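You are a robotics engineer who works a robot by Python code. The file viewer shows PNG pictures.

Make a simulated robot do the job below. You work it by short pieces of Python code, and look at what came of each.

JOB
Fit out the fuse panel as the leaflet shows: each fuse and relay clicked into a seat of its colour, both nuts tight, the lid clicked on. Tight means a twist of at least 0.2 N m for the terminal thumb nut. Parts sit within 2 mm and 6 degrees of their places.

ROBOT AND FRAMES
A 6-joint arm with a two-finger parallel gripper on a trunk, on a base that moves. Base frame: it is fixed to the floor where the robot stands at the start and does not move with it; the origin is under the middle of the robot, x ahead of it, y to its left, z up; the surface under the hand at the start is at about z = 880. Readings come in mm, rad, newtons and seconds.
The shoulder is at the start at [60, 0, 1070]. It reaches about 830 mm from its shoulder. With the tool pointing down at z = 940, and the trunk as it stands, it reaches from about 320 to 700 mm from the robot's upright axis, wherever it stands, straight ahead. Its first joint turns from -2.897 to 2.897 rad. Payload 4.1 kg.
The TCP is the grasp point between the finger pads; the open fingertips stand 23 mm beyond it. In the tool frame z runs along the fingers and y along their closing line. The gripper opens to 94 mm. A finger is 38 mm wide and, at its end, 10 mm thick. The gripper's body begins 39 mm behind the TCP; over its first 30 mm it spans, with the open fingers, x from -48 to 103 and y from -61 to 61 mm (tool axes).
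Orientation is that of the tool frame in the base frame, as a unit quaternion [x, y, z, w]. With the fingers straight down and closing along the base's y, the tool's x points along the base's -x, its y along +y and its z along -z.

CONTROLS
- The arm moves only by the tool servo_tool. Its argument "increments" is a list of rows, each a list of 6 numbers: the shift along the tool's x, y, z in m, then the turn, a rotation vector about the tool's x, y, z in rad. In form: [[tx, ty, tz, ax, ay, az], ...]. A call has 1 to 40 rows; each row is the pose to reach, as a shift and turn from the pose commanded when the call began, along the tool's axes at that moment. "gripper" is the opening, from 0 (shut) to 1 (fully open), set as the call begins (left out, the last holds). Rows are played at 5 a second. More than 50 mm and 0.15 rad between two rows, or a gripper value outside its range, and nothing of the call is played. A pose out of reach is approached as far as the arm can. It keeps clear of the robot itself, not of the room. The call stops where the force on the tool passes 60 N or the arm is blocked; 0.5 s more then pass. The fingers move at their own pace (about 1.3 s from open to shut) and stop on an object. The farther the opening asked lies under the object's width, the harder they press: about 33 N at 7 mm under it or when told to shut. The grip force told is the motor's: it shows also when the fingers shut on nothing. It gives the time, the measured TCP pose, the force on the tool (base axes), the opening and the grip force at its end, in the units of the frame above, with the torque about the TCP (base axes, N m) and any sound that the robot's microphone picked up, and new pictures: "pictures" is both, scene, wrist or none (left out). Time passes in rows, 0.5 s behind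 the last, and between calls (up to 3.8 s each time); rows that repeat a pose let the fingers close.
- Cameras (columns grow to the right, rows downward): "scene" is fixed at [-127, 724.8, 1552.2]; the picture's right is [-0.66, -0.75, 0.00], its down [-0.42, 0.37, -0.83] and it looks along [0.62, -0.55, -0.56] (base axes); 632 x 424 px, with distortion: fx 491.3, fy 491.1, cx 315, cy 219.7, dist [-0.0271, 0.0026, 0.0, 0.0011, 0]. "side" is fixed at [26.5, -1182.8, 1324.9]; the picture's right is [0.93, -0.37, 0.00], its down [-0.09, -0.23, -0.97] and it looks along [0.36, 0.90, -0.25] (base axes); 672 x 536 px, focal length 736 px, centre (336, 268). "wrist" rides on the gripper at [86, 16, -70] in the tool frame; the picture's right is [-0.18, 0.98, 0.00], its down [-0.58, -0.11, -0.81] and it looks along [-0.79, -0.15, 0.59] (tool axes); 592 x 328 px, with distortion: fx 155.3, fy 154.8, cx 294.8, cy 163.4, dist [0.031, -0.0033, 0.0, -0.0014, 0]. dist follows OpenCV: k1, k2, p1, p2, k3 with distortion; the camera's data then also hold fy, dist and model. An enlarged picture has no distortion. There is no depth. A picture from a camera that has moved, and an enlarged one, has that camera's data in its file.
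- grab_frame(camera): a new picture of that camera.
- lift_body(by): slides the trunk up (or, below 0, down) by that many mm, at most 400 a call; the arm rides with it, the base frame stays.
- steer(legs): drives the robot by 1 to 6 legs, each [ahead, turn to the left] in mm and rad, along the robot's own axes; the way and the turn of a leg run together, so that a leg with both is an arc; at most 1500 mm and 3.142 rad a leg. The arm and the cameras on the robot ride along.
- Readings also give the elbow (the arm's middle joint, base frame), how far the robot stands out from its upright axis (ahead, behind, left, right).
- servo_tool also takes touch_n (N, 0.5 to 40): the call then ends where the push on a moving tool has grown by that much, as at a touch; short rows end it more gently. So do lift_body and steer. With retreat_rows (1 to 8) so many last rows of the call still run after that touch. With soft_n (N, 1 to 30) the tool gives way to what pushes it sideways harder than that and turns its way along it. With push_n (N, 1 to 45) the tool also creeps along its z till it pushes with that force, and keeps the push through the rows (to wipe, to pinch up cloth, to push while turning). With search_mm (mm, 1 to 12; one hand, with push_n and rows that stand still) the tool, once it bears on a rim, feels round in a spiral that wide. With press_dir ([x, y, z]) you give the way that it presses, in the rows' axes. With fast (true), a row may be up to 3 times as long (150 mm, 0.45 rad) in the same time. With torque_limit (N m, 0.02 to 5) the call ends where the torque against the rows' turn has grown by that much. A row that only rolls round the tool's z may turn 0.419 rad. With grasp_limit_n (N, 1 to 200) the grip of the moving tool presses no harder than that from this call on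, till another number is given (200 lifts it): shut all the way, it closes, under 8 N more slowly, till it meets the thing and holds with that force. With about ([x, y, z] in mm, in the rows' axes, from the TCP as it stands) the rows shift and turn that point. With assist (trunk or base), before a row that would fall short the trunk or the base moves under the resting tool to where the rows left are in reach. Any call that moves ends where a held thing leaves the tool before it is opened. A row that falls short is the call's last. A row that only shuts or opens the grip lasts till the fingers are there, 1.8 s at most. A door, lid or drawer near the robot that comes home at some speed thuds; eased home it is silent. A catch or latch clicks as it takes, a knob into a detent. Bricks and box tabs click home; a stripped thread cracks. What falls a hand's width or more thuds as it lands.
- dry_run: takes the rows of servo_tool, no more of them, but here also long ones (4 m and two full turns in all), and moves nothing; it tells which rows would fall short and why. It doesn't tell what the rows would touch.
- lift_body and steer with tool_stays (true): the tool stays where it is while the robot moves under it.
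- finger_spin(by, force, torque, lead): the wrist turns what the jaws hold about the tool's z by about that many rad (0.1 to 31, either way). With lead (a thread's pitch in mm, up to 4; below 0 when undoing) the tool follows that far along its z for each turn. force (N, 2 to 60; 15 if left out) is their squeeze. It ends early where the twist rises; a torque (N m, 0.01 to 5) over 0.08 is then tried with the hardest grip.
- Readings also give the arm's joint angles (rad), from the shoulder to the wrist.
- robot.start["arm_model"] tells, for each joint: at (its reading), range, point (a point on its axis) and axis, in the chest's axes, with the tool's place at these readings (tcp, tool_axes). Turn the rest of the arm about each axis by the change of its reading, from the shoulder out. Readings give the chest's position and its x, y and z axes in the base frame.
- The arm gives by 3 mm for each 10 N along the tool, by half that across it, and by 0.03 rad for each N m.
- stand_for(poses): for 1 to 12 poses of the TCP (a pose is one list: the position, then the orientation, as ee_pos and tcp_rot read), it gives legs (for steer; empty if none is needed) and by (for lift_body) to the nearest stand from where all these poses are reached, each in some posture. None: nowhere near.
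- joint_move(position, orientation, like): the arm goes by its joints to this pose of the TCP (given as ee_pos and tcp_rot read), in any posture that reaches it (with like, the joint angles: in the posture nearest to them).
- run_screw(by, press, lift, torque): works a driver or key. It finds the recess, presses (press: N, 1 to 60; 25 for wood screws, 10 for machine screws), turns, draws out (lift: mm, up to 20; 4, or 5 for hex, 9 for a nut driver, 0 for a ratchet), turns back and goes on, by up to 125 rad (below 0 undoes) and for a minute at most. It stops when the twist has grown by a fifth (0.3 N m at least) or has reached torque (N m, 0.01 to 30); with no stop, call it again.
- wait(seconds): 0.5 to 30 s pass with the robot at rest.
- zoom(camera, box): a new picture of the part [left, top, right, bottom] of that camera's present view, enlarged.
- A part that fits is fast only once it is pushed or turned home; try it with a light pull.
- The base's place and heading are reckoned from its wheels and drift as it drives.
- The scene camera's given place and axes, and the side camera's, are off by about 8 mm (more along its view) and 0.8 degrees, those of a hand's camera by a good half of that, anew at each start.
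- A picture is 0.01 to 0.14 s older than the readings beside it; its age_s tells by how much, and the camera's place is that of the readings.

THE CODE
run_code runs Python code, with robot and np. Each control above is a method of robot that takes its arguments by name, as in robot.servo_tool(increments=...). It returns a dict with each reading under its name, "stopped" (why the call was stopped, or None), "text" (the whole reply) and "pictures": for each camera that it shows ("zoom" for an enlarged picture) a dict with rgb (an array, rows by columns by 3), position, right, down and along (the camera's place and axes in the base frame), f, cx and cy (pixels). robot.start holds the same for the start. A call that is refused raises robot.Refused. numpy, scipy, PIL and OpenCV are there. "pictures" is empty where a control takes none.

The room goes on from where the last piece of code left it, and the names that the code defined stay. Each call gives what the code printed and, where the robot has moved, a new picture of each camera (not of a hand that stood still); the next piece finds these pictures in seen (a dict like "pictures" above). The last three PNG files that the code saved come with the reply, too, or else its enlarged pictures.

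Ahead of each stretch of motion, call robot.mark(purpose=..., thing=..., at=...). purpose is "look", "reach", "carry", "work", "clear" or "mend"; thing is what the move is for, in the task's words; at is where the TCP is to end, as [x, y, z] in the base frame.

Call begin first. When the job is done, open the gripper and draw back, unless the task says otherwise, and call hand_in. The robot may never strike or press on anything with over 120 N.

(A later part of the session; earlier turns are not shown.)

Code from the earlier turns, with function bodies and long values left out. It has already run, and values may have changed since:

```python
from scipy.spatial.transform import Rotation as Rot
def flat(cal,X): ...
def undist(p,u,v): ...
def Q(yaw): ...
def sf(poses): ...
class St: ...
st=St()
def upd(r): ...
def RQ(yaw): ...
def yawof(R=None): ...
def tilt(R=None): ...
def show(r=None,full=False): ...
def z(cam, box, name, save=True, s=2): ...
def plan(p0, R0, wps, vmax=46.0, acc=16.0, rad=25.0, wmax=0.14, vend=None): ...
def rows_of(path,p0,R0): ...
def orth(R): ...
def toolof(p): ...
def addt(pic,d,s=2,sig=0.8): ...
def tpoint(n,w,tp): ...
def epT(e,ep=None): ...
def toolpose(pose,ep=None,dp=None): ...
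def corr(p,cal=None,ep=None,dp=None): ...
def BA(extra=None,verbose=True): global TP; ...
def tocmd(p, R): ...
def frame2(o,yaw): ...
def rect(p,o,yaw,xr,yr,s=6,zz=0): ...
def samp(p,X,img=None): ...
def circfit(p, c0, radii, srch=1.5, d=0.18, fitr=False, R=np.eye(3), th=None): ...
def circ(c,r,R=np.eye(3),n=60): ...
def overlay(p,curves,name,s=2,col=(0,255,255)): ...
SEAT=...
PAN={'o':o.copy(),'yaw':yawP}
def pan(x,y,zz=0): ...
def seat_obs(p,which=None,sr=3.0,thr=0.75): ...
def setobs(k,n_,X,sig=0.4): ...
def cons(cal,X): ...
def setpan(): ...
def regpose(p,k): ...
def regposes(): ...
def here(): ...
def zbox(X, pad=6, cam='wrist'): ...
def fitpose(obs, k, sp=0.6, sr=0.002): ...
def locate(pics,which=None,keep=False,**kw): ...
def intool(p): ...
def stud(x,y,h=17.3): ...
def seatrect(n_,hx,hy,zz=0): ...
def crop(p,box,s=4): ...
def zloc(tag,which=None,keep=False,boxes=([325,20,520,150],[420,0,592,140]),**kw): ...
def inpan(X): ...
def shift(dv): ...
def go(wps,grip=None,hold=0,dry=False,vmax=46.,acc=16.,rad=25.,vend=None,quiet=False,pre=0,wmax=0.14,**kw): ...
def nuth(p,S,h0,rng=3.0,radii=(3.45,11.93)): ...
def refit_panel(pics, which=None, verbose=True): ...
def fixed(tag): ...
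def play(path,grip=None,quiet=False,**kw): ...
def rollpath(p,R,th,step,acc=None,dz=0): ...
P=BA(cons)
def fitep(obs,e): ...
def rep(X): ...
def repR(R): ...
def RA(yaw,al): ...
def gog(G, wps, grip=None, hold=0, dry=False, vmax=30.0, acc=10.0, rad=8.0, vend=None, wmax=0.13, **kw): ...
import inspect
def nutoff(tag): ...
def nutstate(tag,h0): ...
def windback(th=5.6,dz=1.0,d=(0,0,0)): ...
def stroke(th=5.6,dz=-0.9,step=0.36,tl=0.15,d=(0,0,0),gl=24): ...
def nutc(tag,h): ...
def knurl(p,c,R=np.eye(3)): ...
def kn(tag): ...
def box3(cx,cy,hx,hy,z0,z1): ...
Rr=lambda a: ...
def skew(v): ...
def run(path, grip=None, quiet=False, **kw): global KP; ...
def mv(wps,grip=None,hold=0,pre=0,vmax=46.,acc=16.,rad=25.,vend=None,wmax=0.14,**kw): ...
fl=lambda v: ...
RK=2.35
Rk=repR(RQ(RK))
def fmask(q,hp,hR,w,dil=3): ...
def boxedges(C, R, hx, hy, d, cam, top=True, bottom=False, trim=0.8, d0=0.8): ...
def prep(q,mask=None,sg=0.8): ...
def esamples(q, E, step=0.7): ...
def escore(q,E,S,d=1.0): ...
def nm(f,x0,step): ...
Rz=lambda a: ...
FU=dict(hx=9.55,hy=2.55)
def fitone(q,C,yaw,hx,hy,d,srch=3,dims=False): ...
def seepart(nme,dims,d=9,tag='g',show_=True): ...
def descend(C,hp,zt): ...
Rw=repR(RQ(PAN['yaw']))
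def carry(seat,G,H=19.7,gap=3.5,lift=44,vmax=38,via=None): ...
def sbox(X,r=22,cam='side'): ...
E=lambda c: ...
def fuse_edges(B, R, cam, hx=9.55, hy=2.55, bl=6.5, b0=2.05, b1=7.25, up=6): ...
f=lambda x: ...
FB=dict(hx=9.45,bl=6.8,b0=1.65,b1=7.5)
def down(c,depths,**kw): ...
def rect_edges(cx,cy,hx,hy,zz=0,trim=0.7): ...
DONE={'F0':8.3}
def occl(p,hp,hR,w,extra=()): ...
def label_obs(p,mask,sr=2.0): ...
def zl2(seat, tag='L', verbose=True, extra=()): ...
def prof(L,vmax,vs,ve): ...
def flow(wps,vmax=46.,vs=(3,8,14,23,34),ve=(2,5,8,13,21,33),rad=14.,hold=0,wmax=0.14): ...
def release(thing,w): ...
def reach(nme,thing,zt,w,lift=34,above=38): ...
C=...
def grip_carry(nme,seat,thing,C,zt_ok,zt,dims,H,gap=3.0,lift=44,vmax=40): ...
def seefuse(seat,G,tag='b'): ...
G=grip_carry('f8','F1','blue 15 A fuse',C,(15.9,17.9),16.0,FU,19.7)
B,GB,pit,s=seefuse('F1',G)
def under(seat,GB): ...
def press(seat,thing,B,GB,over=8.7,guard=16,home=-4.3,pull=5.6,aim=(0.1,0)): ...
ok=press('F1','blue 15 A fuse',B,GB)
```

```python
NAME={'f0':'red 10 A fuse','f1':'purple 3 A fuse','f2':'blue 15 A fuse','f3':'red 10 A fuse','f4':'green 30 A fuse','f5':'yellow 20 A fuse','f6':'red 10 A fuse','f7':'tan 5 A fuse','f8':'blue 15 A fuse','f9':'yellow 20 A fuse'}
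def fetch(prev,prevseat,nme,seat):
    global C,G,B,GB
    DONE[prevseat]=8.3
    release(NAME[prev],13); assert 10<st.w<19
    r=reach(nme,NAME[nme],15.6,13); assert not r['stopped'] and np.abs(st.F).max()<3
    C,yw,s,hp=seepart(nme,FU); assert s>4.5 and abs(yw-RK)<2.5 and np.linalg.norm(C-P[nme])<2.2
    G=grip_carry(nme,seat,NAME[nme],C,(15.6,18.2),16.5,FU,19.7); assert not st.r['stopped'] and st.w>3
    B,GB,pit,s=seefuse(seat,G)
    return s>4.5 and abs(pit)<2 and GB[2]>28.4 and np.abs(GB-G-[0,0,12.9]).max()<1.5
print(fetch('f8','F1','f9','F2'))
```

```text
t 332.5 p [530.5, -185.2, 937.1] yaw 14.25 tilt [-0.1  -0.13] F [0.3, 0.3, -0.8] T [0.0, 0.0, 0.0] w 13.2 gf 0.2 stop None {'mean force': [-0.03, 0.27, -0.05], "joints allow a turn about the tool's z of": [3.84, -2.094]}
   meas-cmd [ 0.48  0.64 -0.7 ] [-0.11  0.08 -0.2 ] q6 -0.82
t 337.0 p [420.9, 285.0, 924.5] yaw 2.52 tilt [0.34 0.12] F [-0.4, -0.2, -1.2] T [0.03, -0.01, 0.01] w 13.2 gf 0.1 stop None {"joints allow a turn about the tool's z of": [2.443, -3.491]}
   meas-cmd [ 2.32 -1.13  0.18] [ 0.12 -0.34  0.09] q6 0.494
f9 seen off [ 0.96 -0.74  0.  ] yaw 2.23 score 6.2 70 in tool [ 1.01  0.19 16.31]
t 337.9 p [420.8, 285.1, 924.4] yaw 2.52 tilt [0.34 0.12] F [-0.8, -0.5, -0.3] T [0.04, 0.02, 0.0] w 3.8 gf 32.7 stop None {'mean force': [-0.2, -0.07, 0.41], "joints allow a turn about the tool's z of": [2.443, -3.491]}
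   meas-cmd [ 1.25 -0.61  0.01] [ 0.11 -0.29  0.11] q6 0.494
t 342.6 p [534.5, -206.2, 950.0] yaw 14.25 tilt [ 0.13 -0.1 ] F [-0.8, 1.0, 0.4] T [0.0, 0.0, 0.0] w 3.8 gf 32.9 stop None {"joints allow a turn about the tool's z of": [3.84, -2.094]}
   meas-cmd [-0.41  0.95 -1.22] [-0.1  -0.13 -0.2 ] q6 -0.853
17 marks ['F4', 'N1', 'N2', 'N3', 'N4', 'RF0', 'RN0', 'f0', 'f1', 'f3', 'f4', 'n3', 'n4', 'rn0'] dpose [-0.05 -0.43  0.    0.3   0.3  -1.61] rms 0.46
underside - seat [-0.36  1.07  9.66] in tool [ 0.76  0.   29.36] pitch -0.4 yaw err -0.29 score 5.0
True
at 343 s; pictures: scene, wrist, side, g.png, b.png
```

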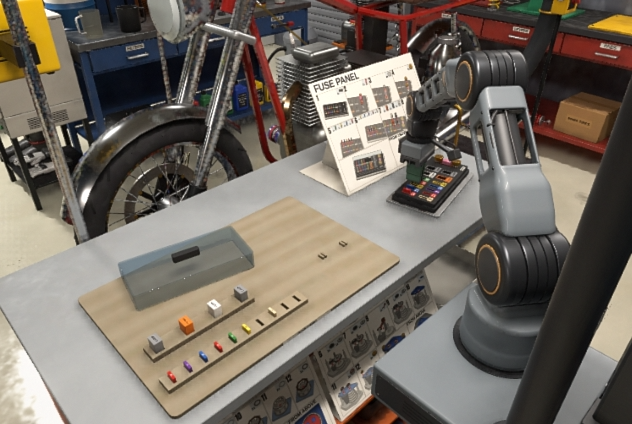

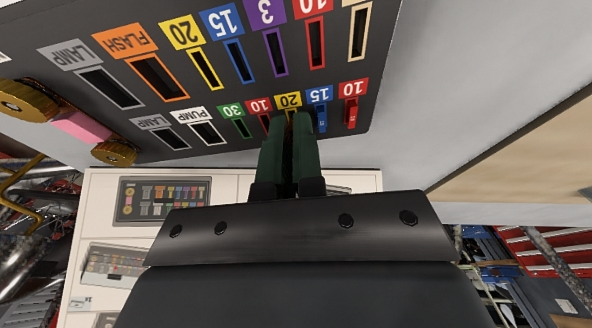

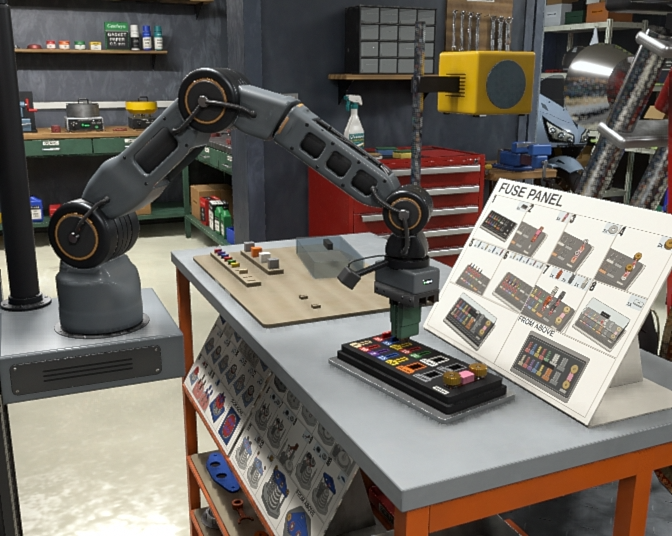

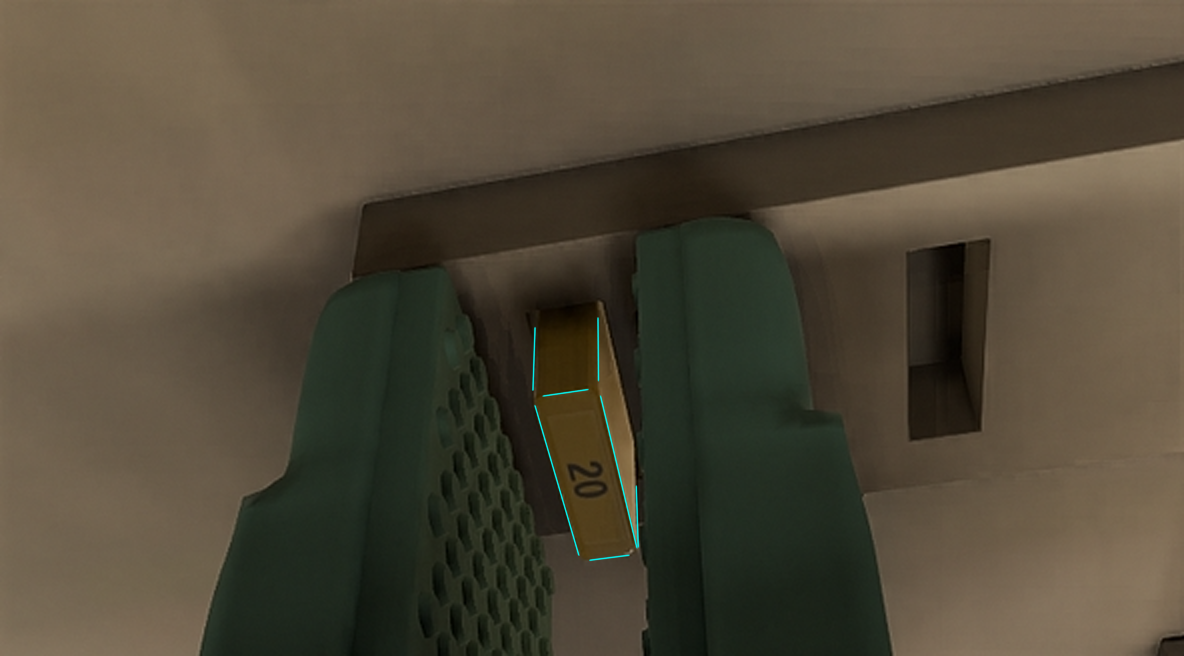

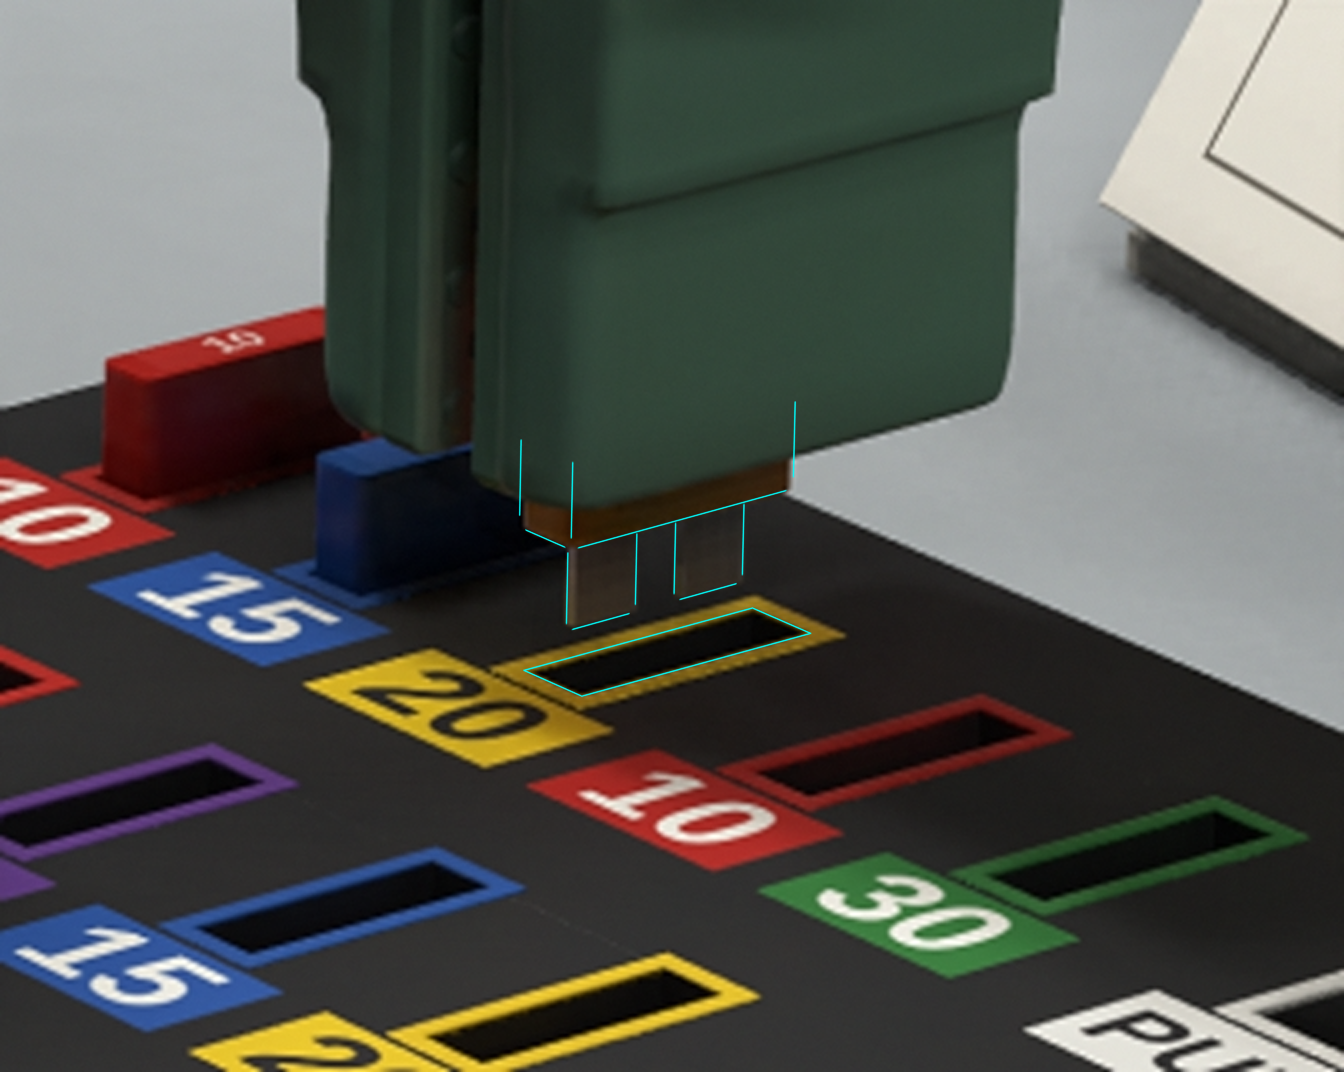

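```python
ok=press('F2',NAME['f9'],B,GB); print(ok)
if ok: print(fetch('f9','F2','f3','F3'))
else: z('side',sbox(pan(*SEAT['F2'],4)),'b')
```

```text
t 345.1 p [534.7, -207.9, 937.5] yaw 14.25 tilt [ 0.26 -0.2 ] F [-0.9, 0.3, 8.8] T [0.0, 0.01, -0.01] w 3.8 gf 32.4 stop None {"joints allow a turn about the tool's z of": [3.84, -2.094], 'heard': 'snap'}
   meas-cmd [-0.75 -0.12  5.08] [-0.21 -0.25 -0.19] q6 -0.855
   underside - seat [ 0.06 -0.01 -4.79]
t 346.0 p [534.8, -207.9, 937.5] yaw 14.25 tilt [0. 0.] F [0.5, -0.5, -4.1] T [0.0, -0.02, 0.01] w 3.8 gf 32.7 stop None {"joints allow a turn about the tool's z of": [3.84, -2.094]}
   meas-cmd [-0.65 -0.12 -0.52] [-0.01  0.01 -0.19] q6 -0.855
   underside - seat [ 0.06 -0.01 -4.76]
True
t 347.2 p [534.8, -208.0, 937.6] yaw 14.25 tilt [ 0.13 -0.1 ] F [0.4, 0.5, -0.2] T [-0.01, 0.01, 0.0] w 13.1 gf 0.1 stop None {'mean force': [-0.08, -0.12, 0.13], "joints allow a turn about the tool's z of": [3.84, -2.094]}
   meas-cmd [-0.65 -0.22 -0.42] [-0.11 -0.12 -0.19] q6 -0.855
t 352.3 p [412.0, 465.3, 924.5] yaw 2.18 tilt [-0.34 -0.01] F [-0.2, -0.6, 0.5] T [0.01, 0.0, 0.03] w 13.1 gf 0.0 stop None {"joints allow a turn about the tool's z of": [2.094, -3.84]}
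   meas-cmd [ 1.14 -0.36  0.14] [-0.01  0.34 -0.25] q6 0.829
f3 seen off [0.87 0.29 0.  ] yaw 2.22 score 6.3 60 in tool [-0.17  0.85 16.39]
t 353.3 p [411.9, 465.7, 924.4] yaw 2.29 tilt [-0.23 -0.  ] F [0.6, 1.0, 0.7] T [0.01, -0.02, 0.03] w 3.8 gf 33.2 stop None {'mean force': [-0.07, 0.39, 0.26], "joints allow a turn about the tool's z of": [2.094, -3.84]}
   meas-cmd [ 0.49  0.13 -0.03] [-0.    0.19 -0.1 ] q6 0.829
t 359.2 p [539.3, -227.5, 951.0] yaw 14.48 tilt [-0.13  0.1 ] F [-0.2, -0.2, 0.0] T [-0.03, 0.02, -0.04] w 3.8 gf 33.1 stop None {"joints allow a turn about the tool's z of": [3.84, -2.094]}
   meas-cmd [ 0.05  1.25 -0.31] [0.1  0.13 0.03] q6 -0.883
18 marks ['N1', 'N2', 'N3', 'N4', 'RF0', 'RN0', 'f0', 'f1', 'f2', 'f4', 'n4', 'rf0', 'rn0'] dpose [-0.5  -0.25 -0.12 -0.35 -0.78 -1.19] rms 0.43
underside - seat [-0.61  0.98 10.32] in tool [-0.12  0.   29.03] pitch -0.3 yaw err -0.12 score 5.4
True
at 359 s; pictures: scene, wrist, side, g.png, b.png
```

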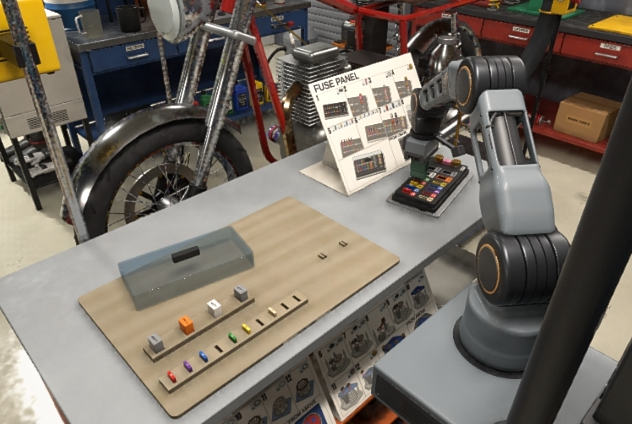

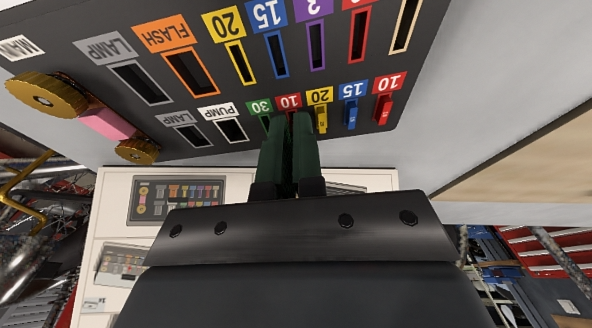

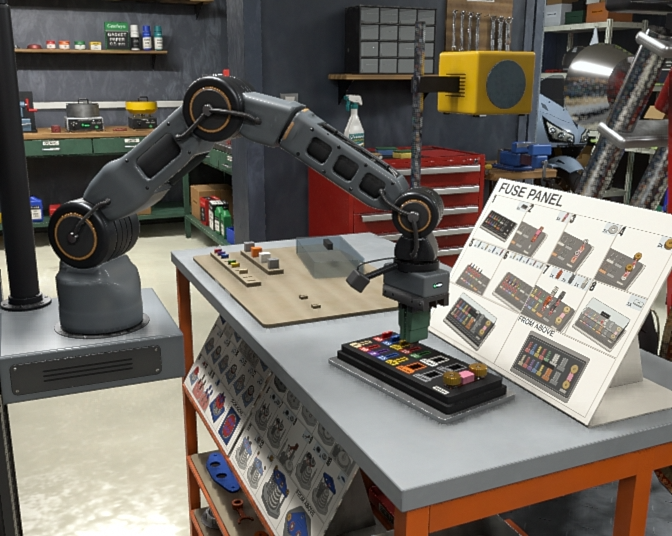

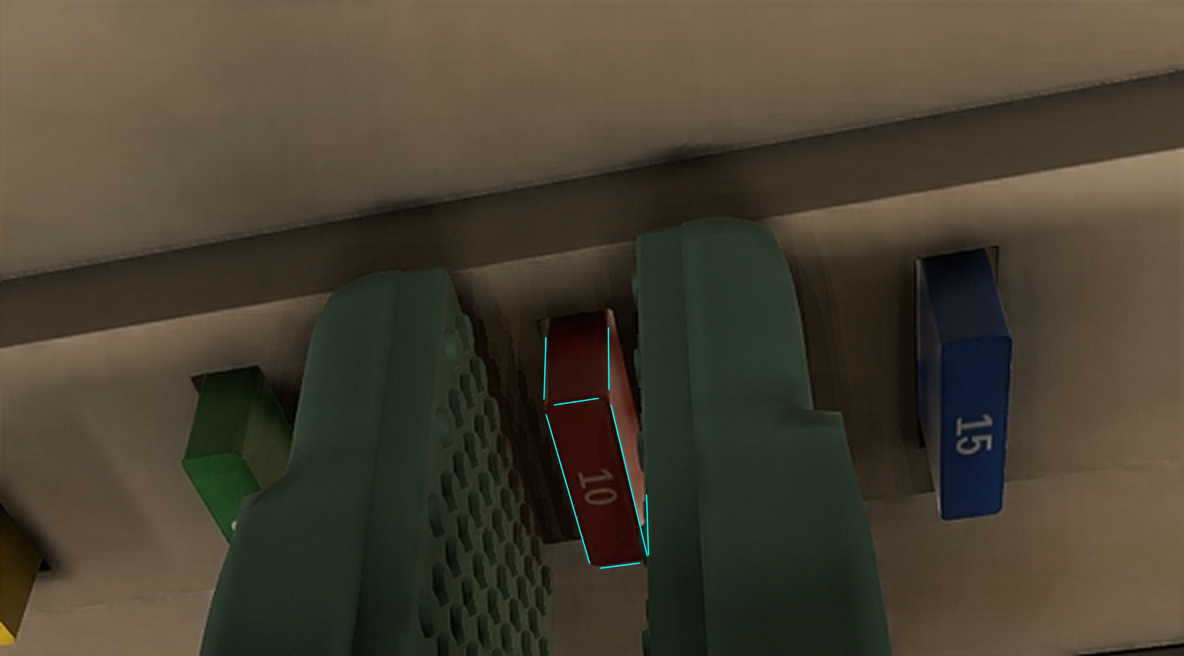

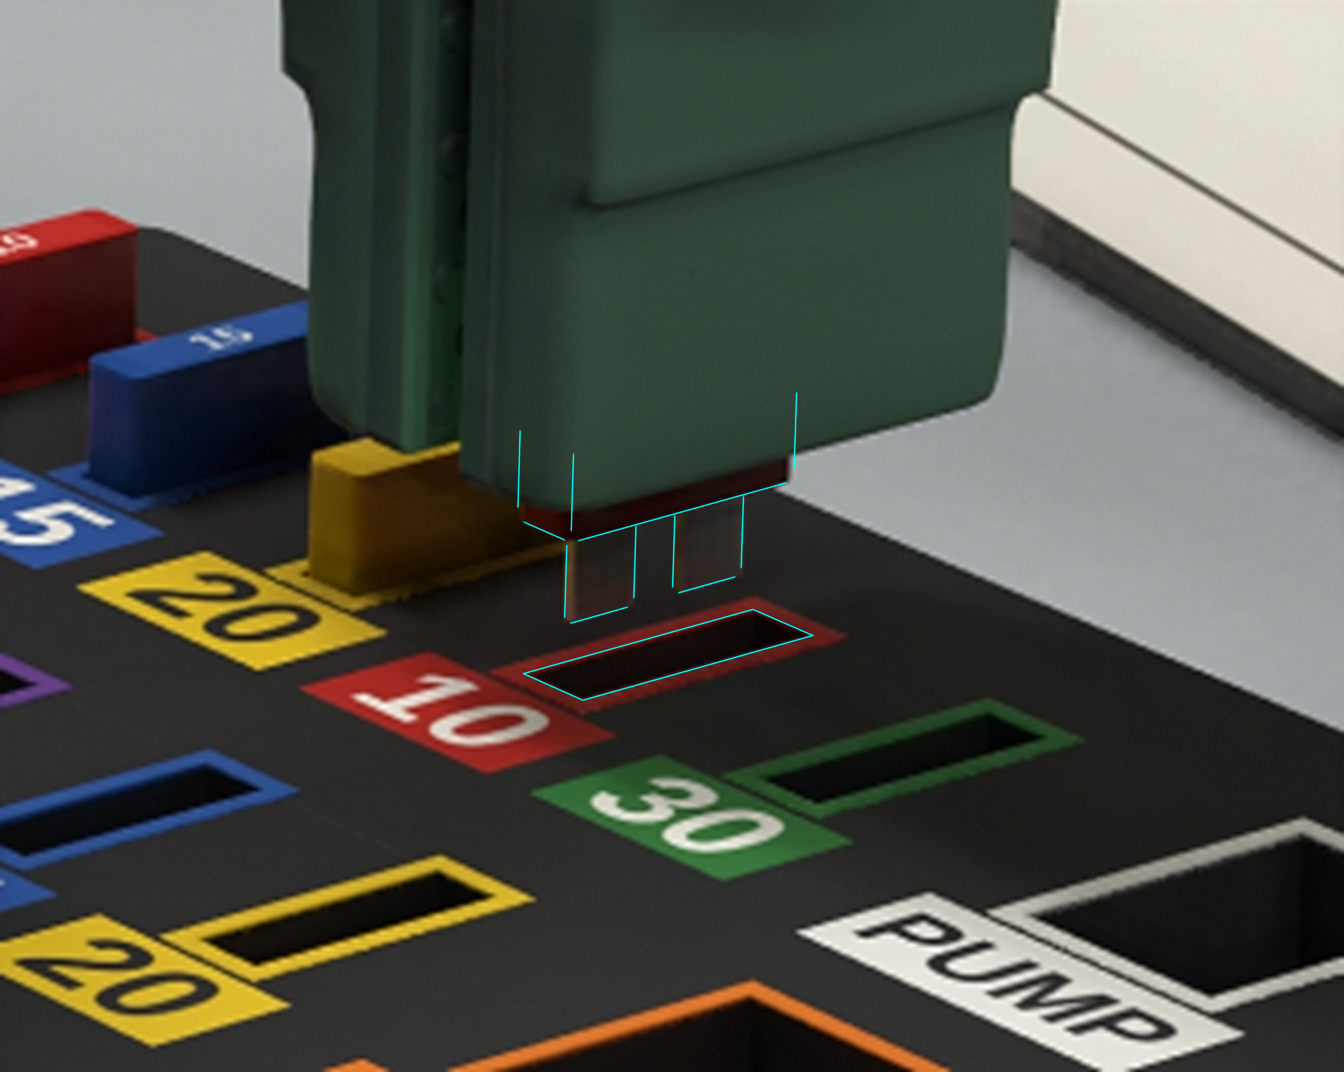

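```python
ok=press('F3',NAME['f3'],B,GB); print(ok)
if ok: print(fetch('f3','F3','f4','F4'))
else: z('side',sbox(pan(*SEAT['F3'],4)),'b')
```

```text
t 361.7 p [539.4, -228.4, 935.6] yaw 14.48 tilt [0. 0.] F [-0.7, 0.5, 6.3] T [0.05, 0.03, -0.02] w 3.8 gf 33.4 stop None {"joints allow a turn about the tool's z of": [3.84, -2.094], 'heard': 'snap'}
   meas-cmd [-0.82  0.75  3.45] [-0.01 -0.01  0.02] q6 -0.885
   underside - seat [-0.02  0.   -4.59]
t 362.6 p [539.6, -228.6, 935.6] yaw 14.48 tilt [-0.27  0.31] F [-1.3, 1.8, -4.5] T [0.07, 0.04, 0.05] w 3.8 gf 32.7 stop None {"joints allow a turn about the tool's z of": [3.84, -2.094]}
   meas-cmd [-0.62  0.55 -2.15] [0.31 0.26 0.02] q6 -0.885
   underside - seat [-0.01 -0.01 -4.59]
True
t 363.8 p [539.6, -228.7, 935.6] yaw 14.48 tilt [-0.26  0.2 ] F [-0.1, -0.1, 0.3] T [-0.02, 0.01, 0.02] w 12.9 gf 0.0 stop None {'mean force': [-0.22, 0.08, -0.06], "joints allow a turn about the tool's z of": [3.84, -2.094]}
   meas-cmd [-0.62  0.45 -2.15] [0.19 0.24 0.02] q6 -0.885
t 369.0 p [410.9, 434.6, 925.6] yaw 2.52 tilt [ 0.23 -0.11] F [-0.7, 0.4, -0.1] T [0.0, 0.0, 0.01] w 12.9 gf 0.0 stop None {"joints allow a turn about the tool's z of": [2.094, -3.665]}
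   meas-cmd [-1.25 -1.25  1.29] [-0.11 -0.23  0.09] q6 0.787
f4 seen off [-1.28  0.32  0.  ] yaw 2.27 score 5.8 55 in tool [-0.68  1.13 17.42]
t 369.9 p [411.3, 436.6, 924.1] yaw 2.52 tilt [ 0.23 -0.11] F [-0.4, -0.4, 0.4] T [-0.02, -0.03, -0.01] w 12.9 gf 0.1 stop None {"joints allow a turn about the tool's z of": [2.094, -3.665]}
   meas-cmd [-1.    0.04  0.21] [-0.13 -0.21  0.07] q6 0.791
f4 seen off [0.43 0.15 0.  ] yaw 2.40 score 7.6 75 in tool [-1.28 -0.71 16.2 ]
t 370.8 p [412.3, 436.8, 923.5] yaw 2.52 tilt [ 0.23 -0.11] F [0.1, -0.1, -0.7] T [-0.03, -0.01, 0.0] w 4.0 gf 32.6 stop None {'mean force': [0.02, -0.18, 0.03], "joints allow a turn about the tool's z of": [2.094, -3.665]}
   meas-cmd [ 0.    0.24 -0.39] [-0.13 -0.21  0.07] q6 0.789
t 376.5 p [543.2, -250.9, 952.0] yaw 14.36 tilt [-0.1  -0.13] F [0.2, -1.1, -0.6] T [0.0, 0.04, 0.0] w 3.9 gf 33.3 stop None {"joints allow a turn about the tool's z of": [3.84, -2.094]}
   meas-cmd [-0.47 -0.57  0.88] [-0.13  0.1  -0.08] q6 -0.908
19 marks ['N2', 'N3', 'N4', 'RF1', 'RN0', 'RN1', 'f0', 'f1', 'f2', 'f3', 'n4', 'rf0', 'rf1', 'rn0', 'rn1'] dpose [-0.01 -0.04 -0.48  0.26 -0.07 -2.28] rms 0.38
underside - seat [-1.36 -0.42 11.17] in tool [-0.55 -0.   28.65] pitch 0.1 yaw err -0.29 score 5.6
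True
at 377 s; pictures: scene, wrist, side, g.png, b.png
```

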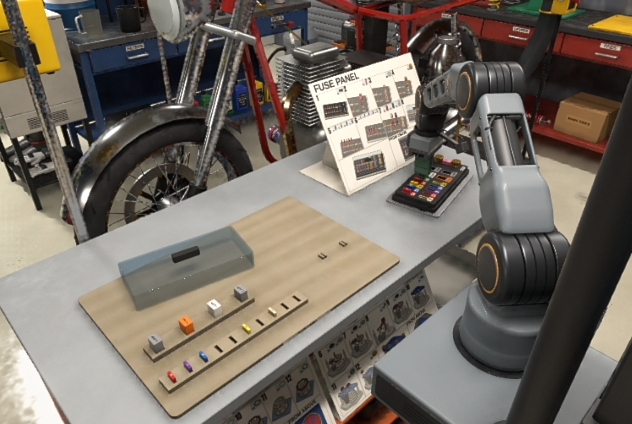

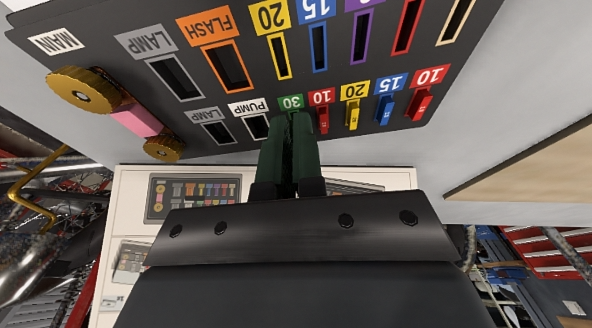

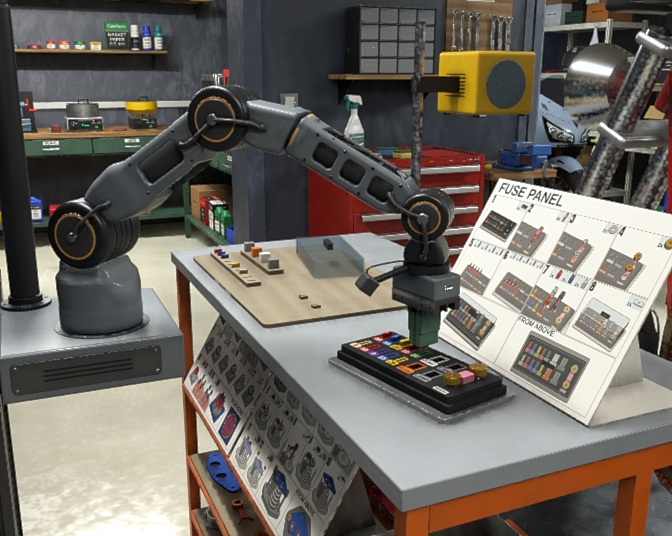

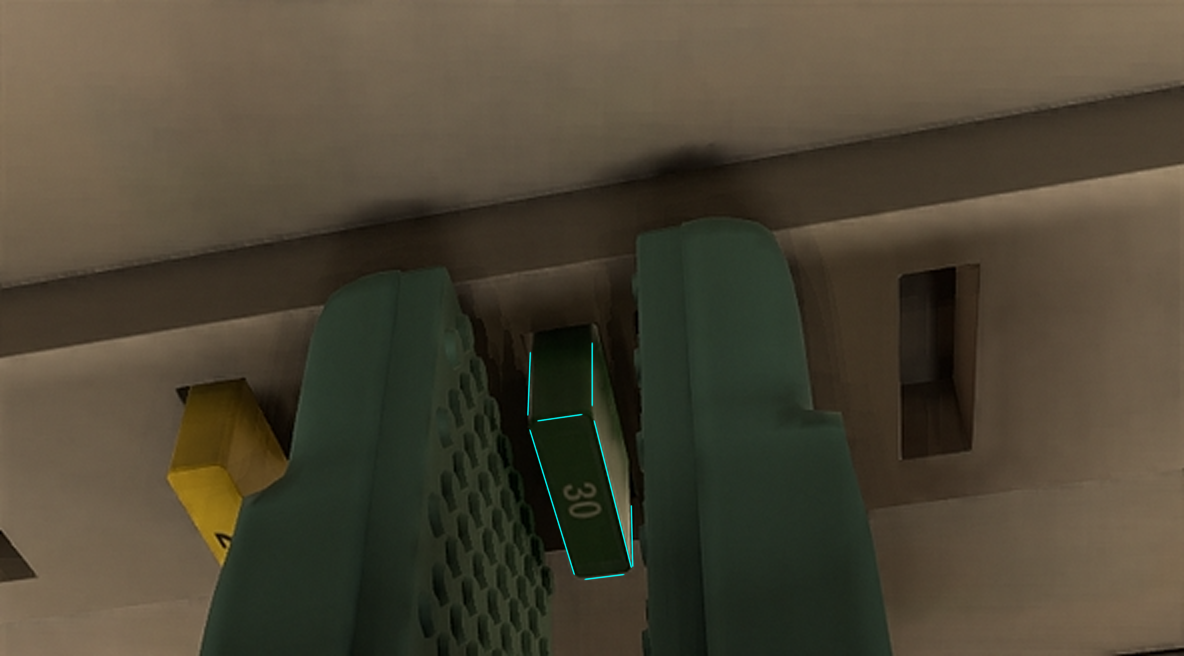

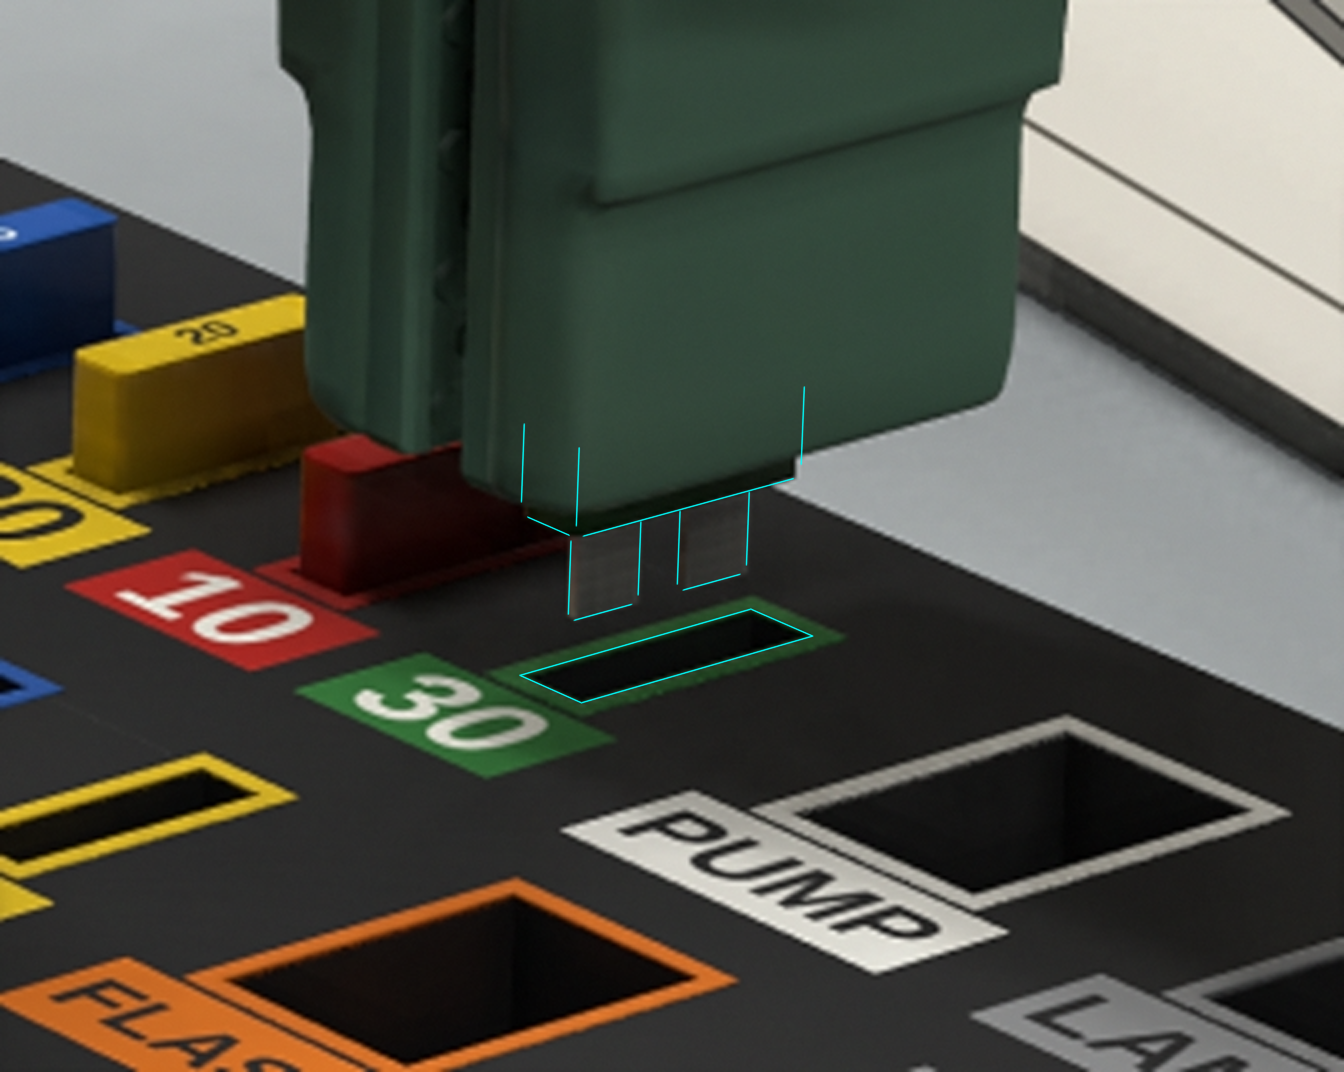

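```python
src=inspect.getsource(zl2).replace("([23,-23] if x>0 else [-23])","(23,-23)"); exec(src); zl2_src=src
gc_src=inspect.getsource(grip_carry).replace("abs(g[1])>1.1","abs(g[1])>1.6"); exec(gc_src)
ok=press('F4',NAME['f4'],B,GB); print(ok)
if ok: print(fetch('f4','F4','f7','N0'))
else: z('side',sbox(pan(*SEAT['F4'],4)),'b')
```

```text
t 379.0 p [546.0, -248.6, 936.2] yaw 14.25 tilt [ 0.04 -0.34] F [0.5, -0.4, 8.6] T [0.02, -0.03, 0.0] w 3.9 gf 33.1 stop None {"joints allow a turn about the tool's z of": [3.84, -2.094], 'heard': 'snap'}
   meas-cmd [1.23 1.15 4.59] [-0.32 -0.05 -0.19] q6 -0.904
   underside - seat [ 0.34  0.08 -4.75]
t 379.9 p [546.0, -248.6, 936.2] yaw 14.25 tilt [-0.09 -0.24] F [2.2, -1.4, -2.7] T [-0.06, -0.05, -0.02] w 3.9 gf 33.5 stop None {"joints allow a turn about the tool's z of": [3.84, -2.094]}
   meas-cmd [ 1.23  1.15 -1.01] [-0.22  0.08 -0.19] q6 -0.904
   underside - seat [ 0.32  0.11 -4.77]
True
t 381.1 p [546.0, -248.7, 936.2] yaw 14.25 tilt [-0.21 -0.14] F [0.4, 1.3, 0.3] T [0.03, 0.03, -0.01] w 13.0 gf 0.1 stop None {'mean force': [0.34, -0.13, 0.0], "joints allow a turn about the tool's z of": [3.84, -2.094]}
   meas-cmd [ 1.23  1.05 -1.01] [-0.12  0.21 -0.19] q6 -0.904
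t 385.8 p [414.7, 346.2, 923.6] yaw 2.64 tilt [0.23 0.01] F [-0.6, 0.1, 0.2] T [-0.03, -0.01, 0.0] w 13.0 gf 0.0 stop None {"joints allow a turn about the tool's z of": [2.269, -3.665]}
   meas-cmd [-1.33 -0.03 -0.72] [ 0.   -0.23  0.21] q6 0.632
f7 seen off [-0.62  0.41  0.  ] yaw 2.40 score 5.7 67 in tool [-1.03 -0.04 15.76]
t 386.8 p [415.1, 346.0, 923.5] yaw 2.64 tilt [0.23 0.01] F [-0.1, 0.8, 0.8] T [-0.03, -0.03, -0.01] w 3.9 gf 33.1 stop None {'mean force': [-0.03, -0.22, 0.17], "joints allow a turn about the tool's z of": [2.269, -3.665]}
   meas-cmd [-0.39 -0.2  -0.53] [ 0.01 -0.21  0.19] q6 0.63
t 391.7 p [478.5, -175.6, 951.4] yaw 14.36 tilt [ 0.13 -0.1 ] F [0.0, -0.3, -0.9] T [-0.02, 0.0, -0.02] w 3.9 gf 33.2 stop None {"joints allow a turn about the tool's z of": [3.84, -2.094]}
   meas-cmd [1.09 0.93 0.72] [-0.1  -0.13 -0.08] q6 -0.873
6 marks ['N2', 'N3', 'f3', 'n1', 'n2', 'n3'] dpose [-0.3  -0.38 -0.37  0.36  0.23 -0.6 ] rms 0.43
underside - seat [ 0.18  0.56 10.42] in tool [-0.73 -0.   28.97] pitch 0.2 yaw err -0.07 score 5.7
True
at 392 s; pictures: scene, wrist, side, g.png, b.png
```

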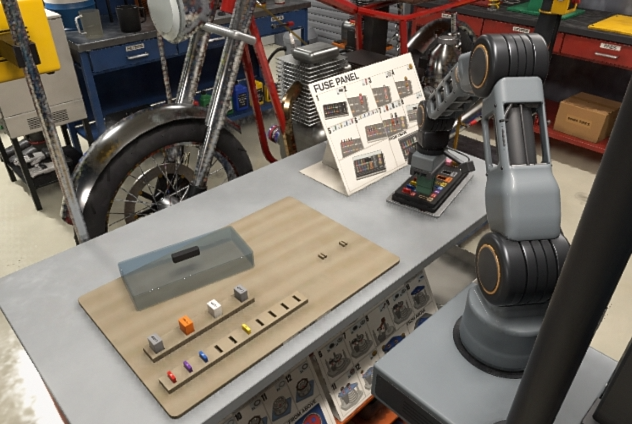

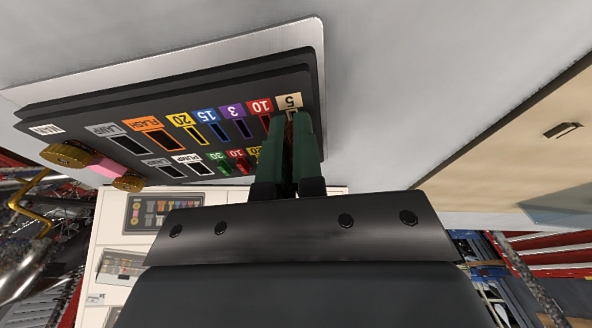

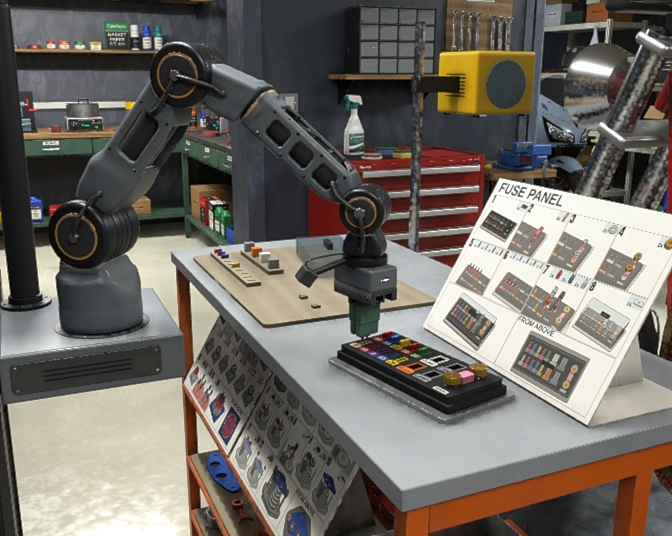

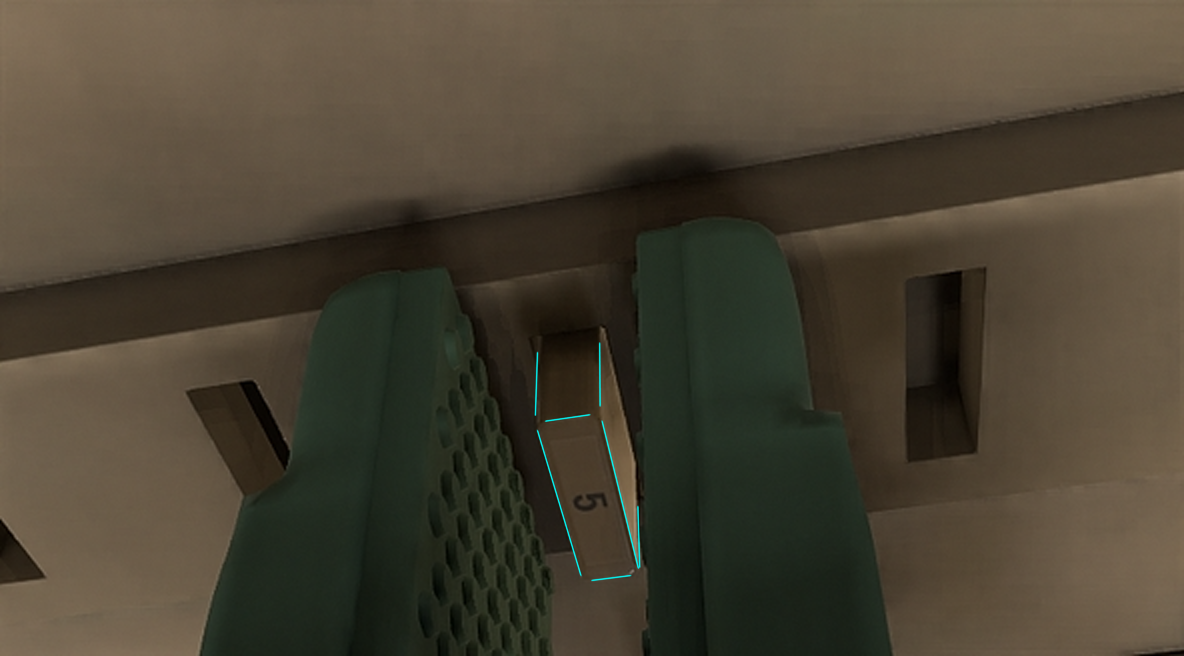

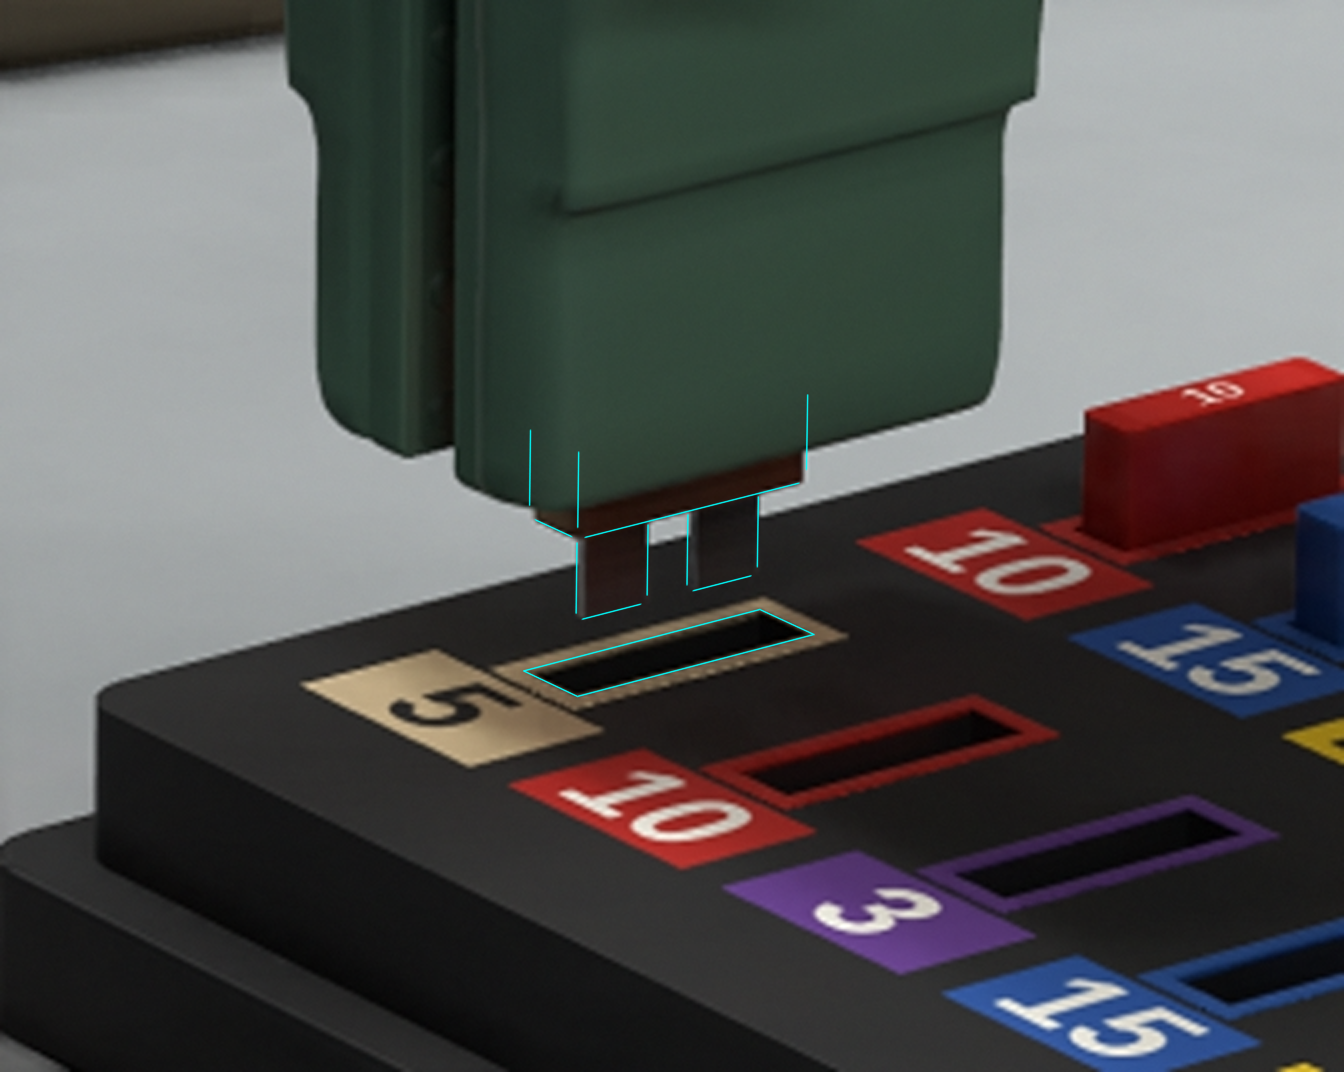

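```python
old=zl2_src[zl2_src.index("    groups="):zl2_src.index("    for i,g in enumerate(groups)")]
new="""    groups=[[(x0+dx,yy+dy) for dx in(-25,13) for dy in (-11,11) for yy in ys] for x0 in (23,-23) for ys in ([y+22,y+66],[y-22,y-66],[y-24,y+24],[y-70,y-125],[y+70,y+125]) if not(x0>x and ys[0]==y-24)]
"""
zl2_src=zl2_src.replace(old,new).replace("'abcdef'","'abcdefghijkl'"); exec(zl2_src)
B,GB,pit,s=seefuse('N0',G)
ok=press('N0',NAME['f7'],B,GB); print(ok)
if ok: print(fetch('f7','N0','f0','N1'))
else: z('side',sbox(pan(*SEAT['N0'],4)),'b')
```

```text
20 marks ['N2', 'N3', 'N4', 'RN0', 'f3', 'f4', 'n0', 'n1', 'n2', 'n3', 'n4', 'rf0', 'rn0'] dpose [-0.29 -0.36 -0.33  0.66  0.72 -1.02] rms 0.38
underside - seat [ 0.2   0.59 10.41] in tool [-0.74  0.   29.02] pitch 0.2 yaw err -0.10 score 5.7
t 394.2 p [477.9, -175.8, 935.1] yaw 14.36 tilt [ 0.26 -0.2 ] F [-0.4, 1.0, 11.6] T [0.01, 0.01, 0.03] w 3.9 gf 32.8 stop None {"joints allow a turn about the tool's z of": [3.84, -2.094], 'heard': 'snap'}
   meas-cmd [0.08 1.04 3.27] [-0.19 -0.25 -0.09] q6 -0.874
   underside - seat [ 0.15 -0.09 -5.15]
t 395.1 p [478.0, -175.8, 935.2] yaw 14.36 tilt [ 0.13 -0.1 ] F [-0.2, 0.0, -2.1] T [-0.04, -0.02, -0.03] w 3.9 gf 33.4 stop None {"joints allow a turn about the tool's z of": [3.84, -2.094]}
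   meas-cmd [ 0.18  1.04 -2.23] [-0.09 -0.12 -0.09] q6 -0.874
   underside - seat [ 0.13 -0.07 -5.08]
True
t 395.9 p [477.5, -175.3, 937.3] yaw 14.36 tilt [ 0.13 -0.1 ] F [0.8, 0.0, -0.2] T [-0.01, 0.01, 0.03] w 12.9 gf 0.0 stop None {'mean force': [-0.23, -0.48, -1.21], "joints allow a turn about the tool's z of": [3.84, -2.094]}
   meas-cmd [-0.32  1.54 -0.13] [-0.09 -0.12 -0.09] q6 -0.874
t 401.3 p [406.8, 554.8, 924.6] yaw 2.52 tilt [-0.34 -0.01] F [-0.4, 1.1, -0.7] T [0.02, -0.03, 0.0] w 12.9 gf 0.0 stop None {"joints allow a turn about the tool's z of": [1.92, -3.84]}
   meas-cmd [-0.32 -0.84  0.24] [-0.01  0.34  0.09] q6 0.934
f0 seen off [ 1.53 -0.5   0.  ] yaw 2.15 score 6.4 63 in tool [-1.61  0.2  16.42]
t 402.3 p [406.6, 557.0, 924.2] yaw 2.52 tilt [-0.34 -0.01] F [-0.2, -0.8, 0.0] T [0.0, 0.0, -0.04] w 3.8 gf 33.4 stop None {'mean force': [-0.18, -0.19, -0.13], "joints allow a turn about the tool's z of": [1.92, -3.84]}
   meas-cmd [-0.35  1.64 -0.26] [-0.01  0.32  0.09] q6 0.935
t 408.4 p [482.4, -196.4, 951.3] yaw 14.25 tilt [ 0.01 -0.11] F [-0.7, -0.5, 0.2] T [-0.03, -0.01, -0.03] w 3.8 gf 32.7 stop None {"joints allow a turn about the tool's z of": [3.84, -2.094]}
   meas-cmd [ 0.07  1.58 -0.03] [-0.11 -0.01 -0.2 ] q6 -0.901
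22 marks ['N3', 'N4', 'RN0', 'RN1', 'f0', 'f4', 'n0', 'n1', 'n2', 'n3', 'n4', 'rf0', 'rf1', 'rn0', 'rn1'] dpose [ 0.   -0.52  0.07 -0.6   0.83 -0.33] rms 0.34
underside - seat [-1.8   0.07 10.69] in tool [-0.41  0.   28.88] pitch -0.7 yaw err -0.17 score 5.4
True
at 408 s; pictures: scene, wrist, side, g.png, b.png
```

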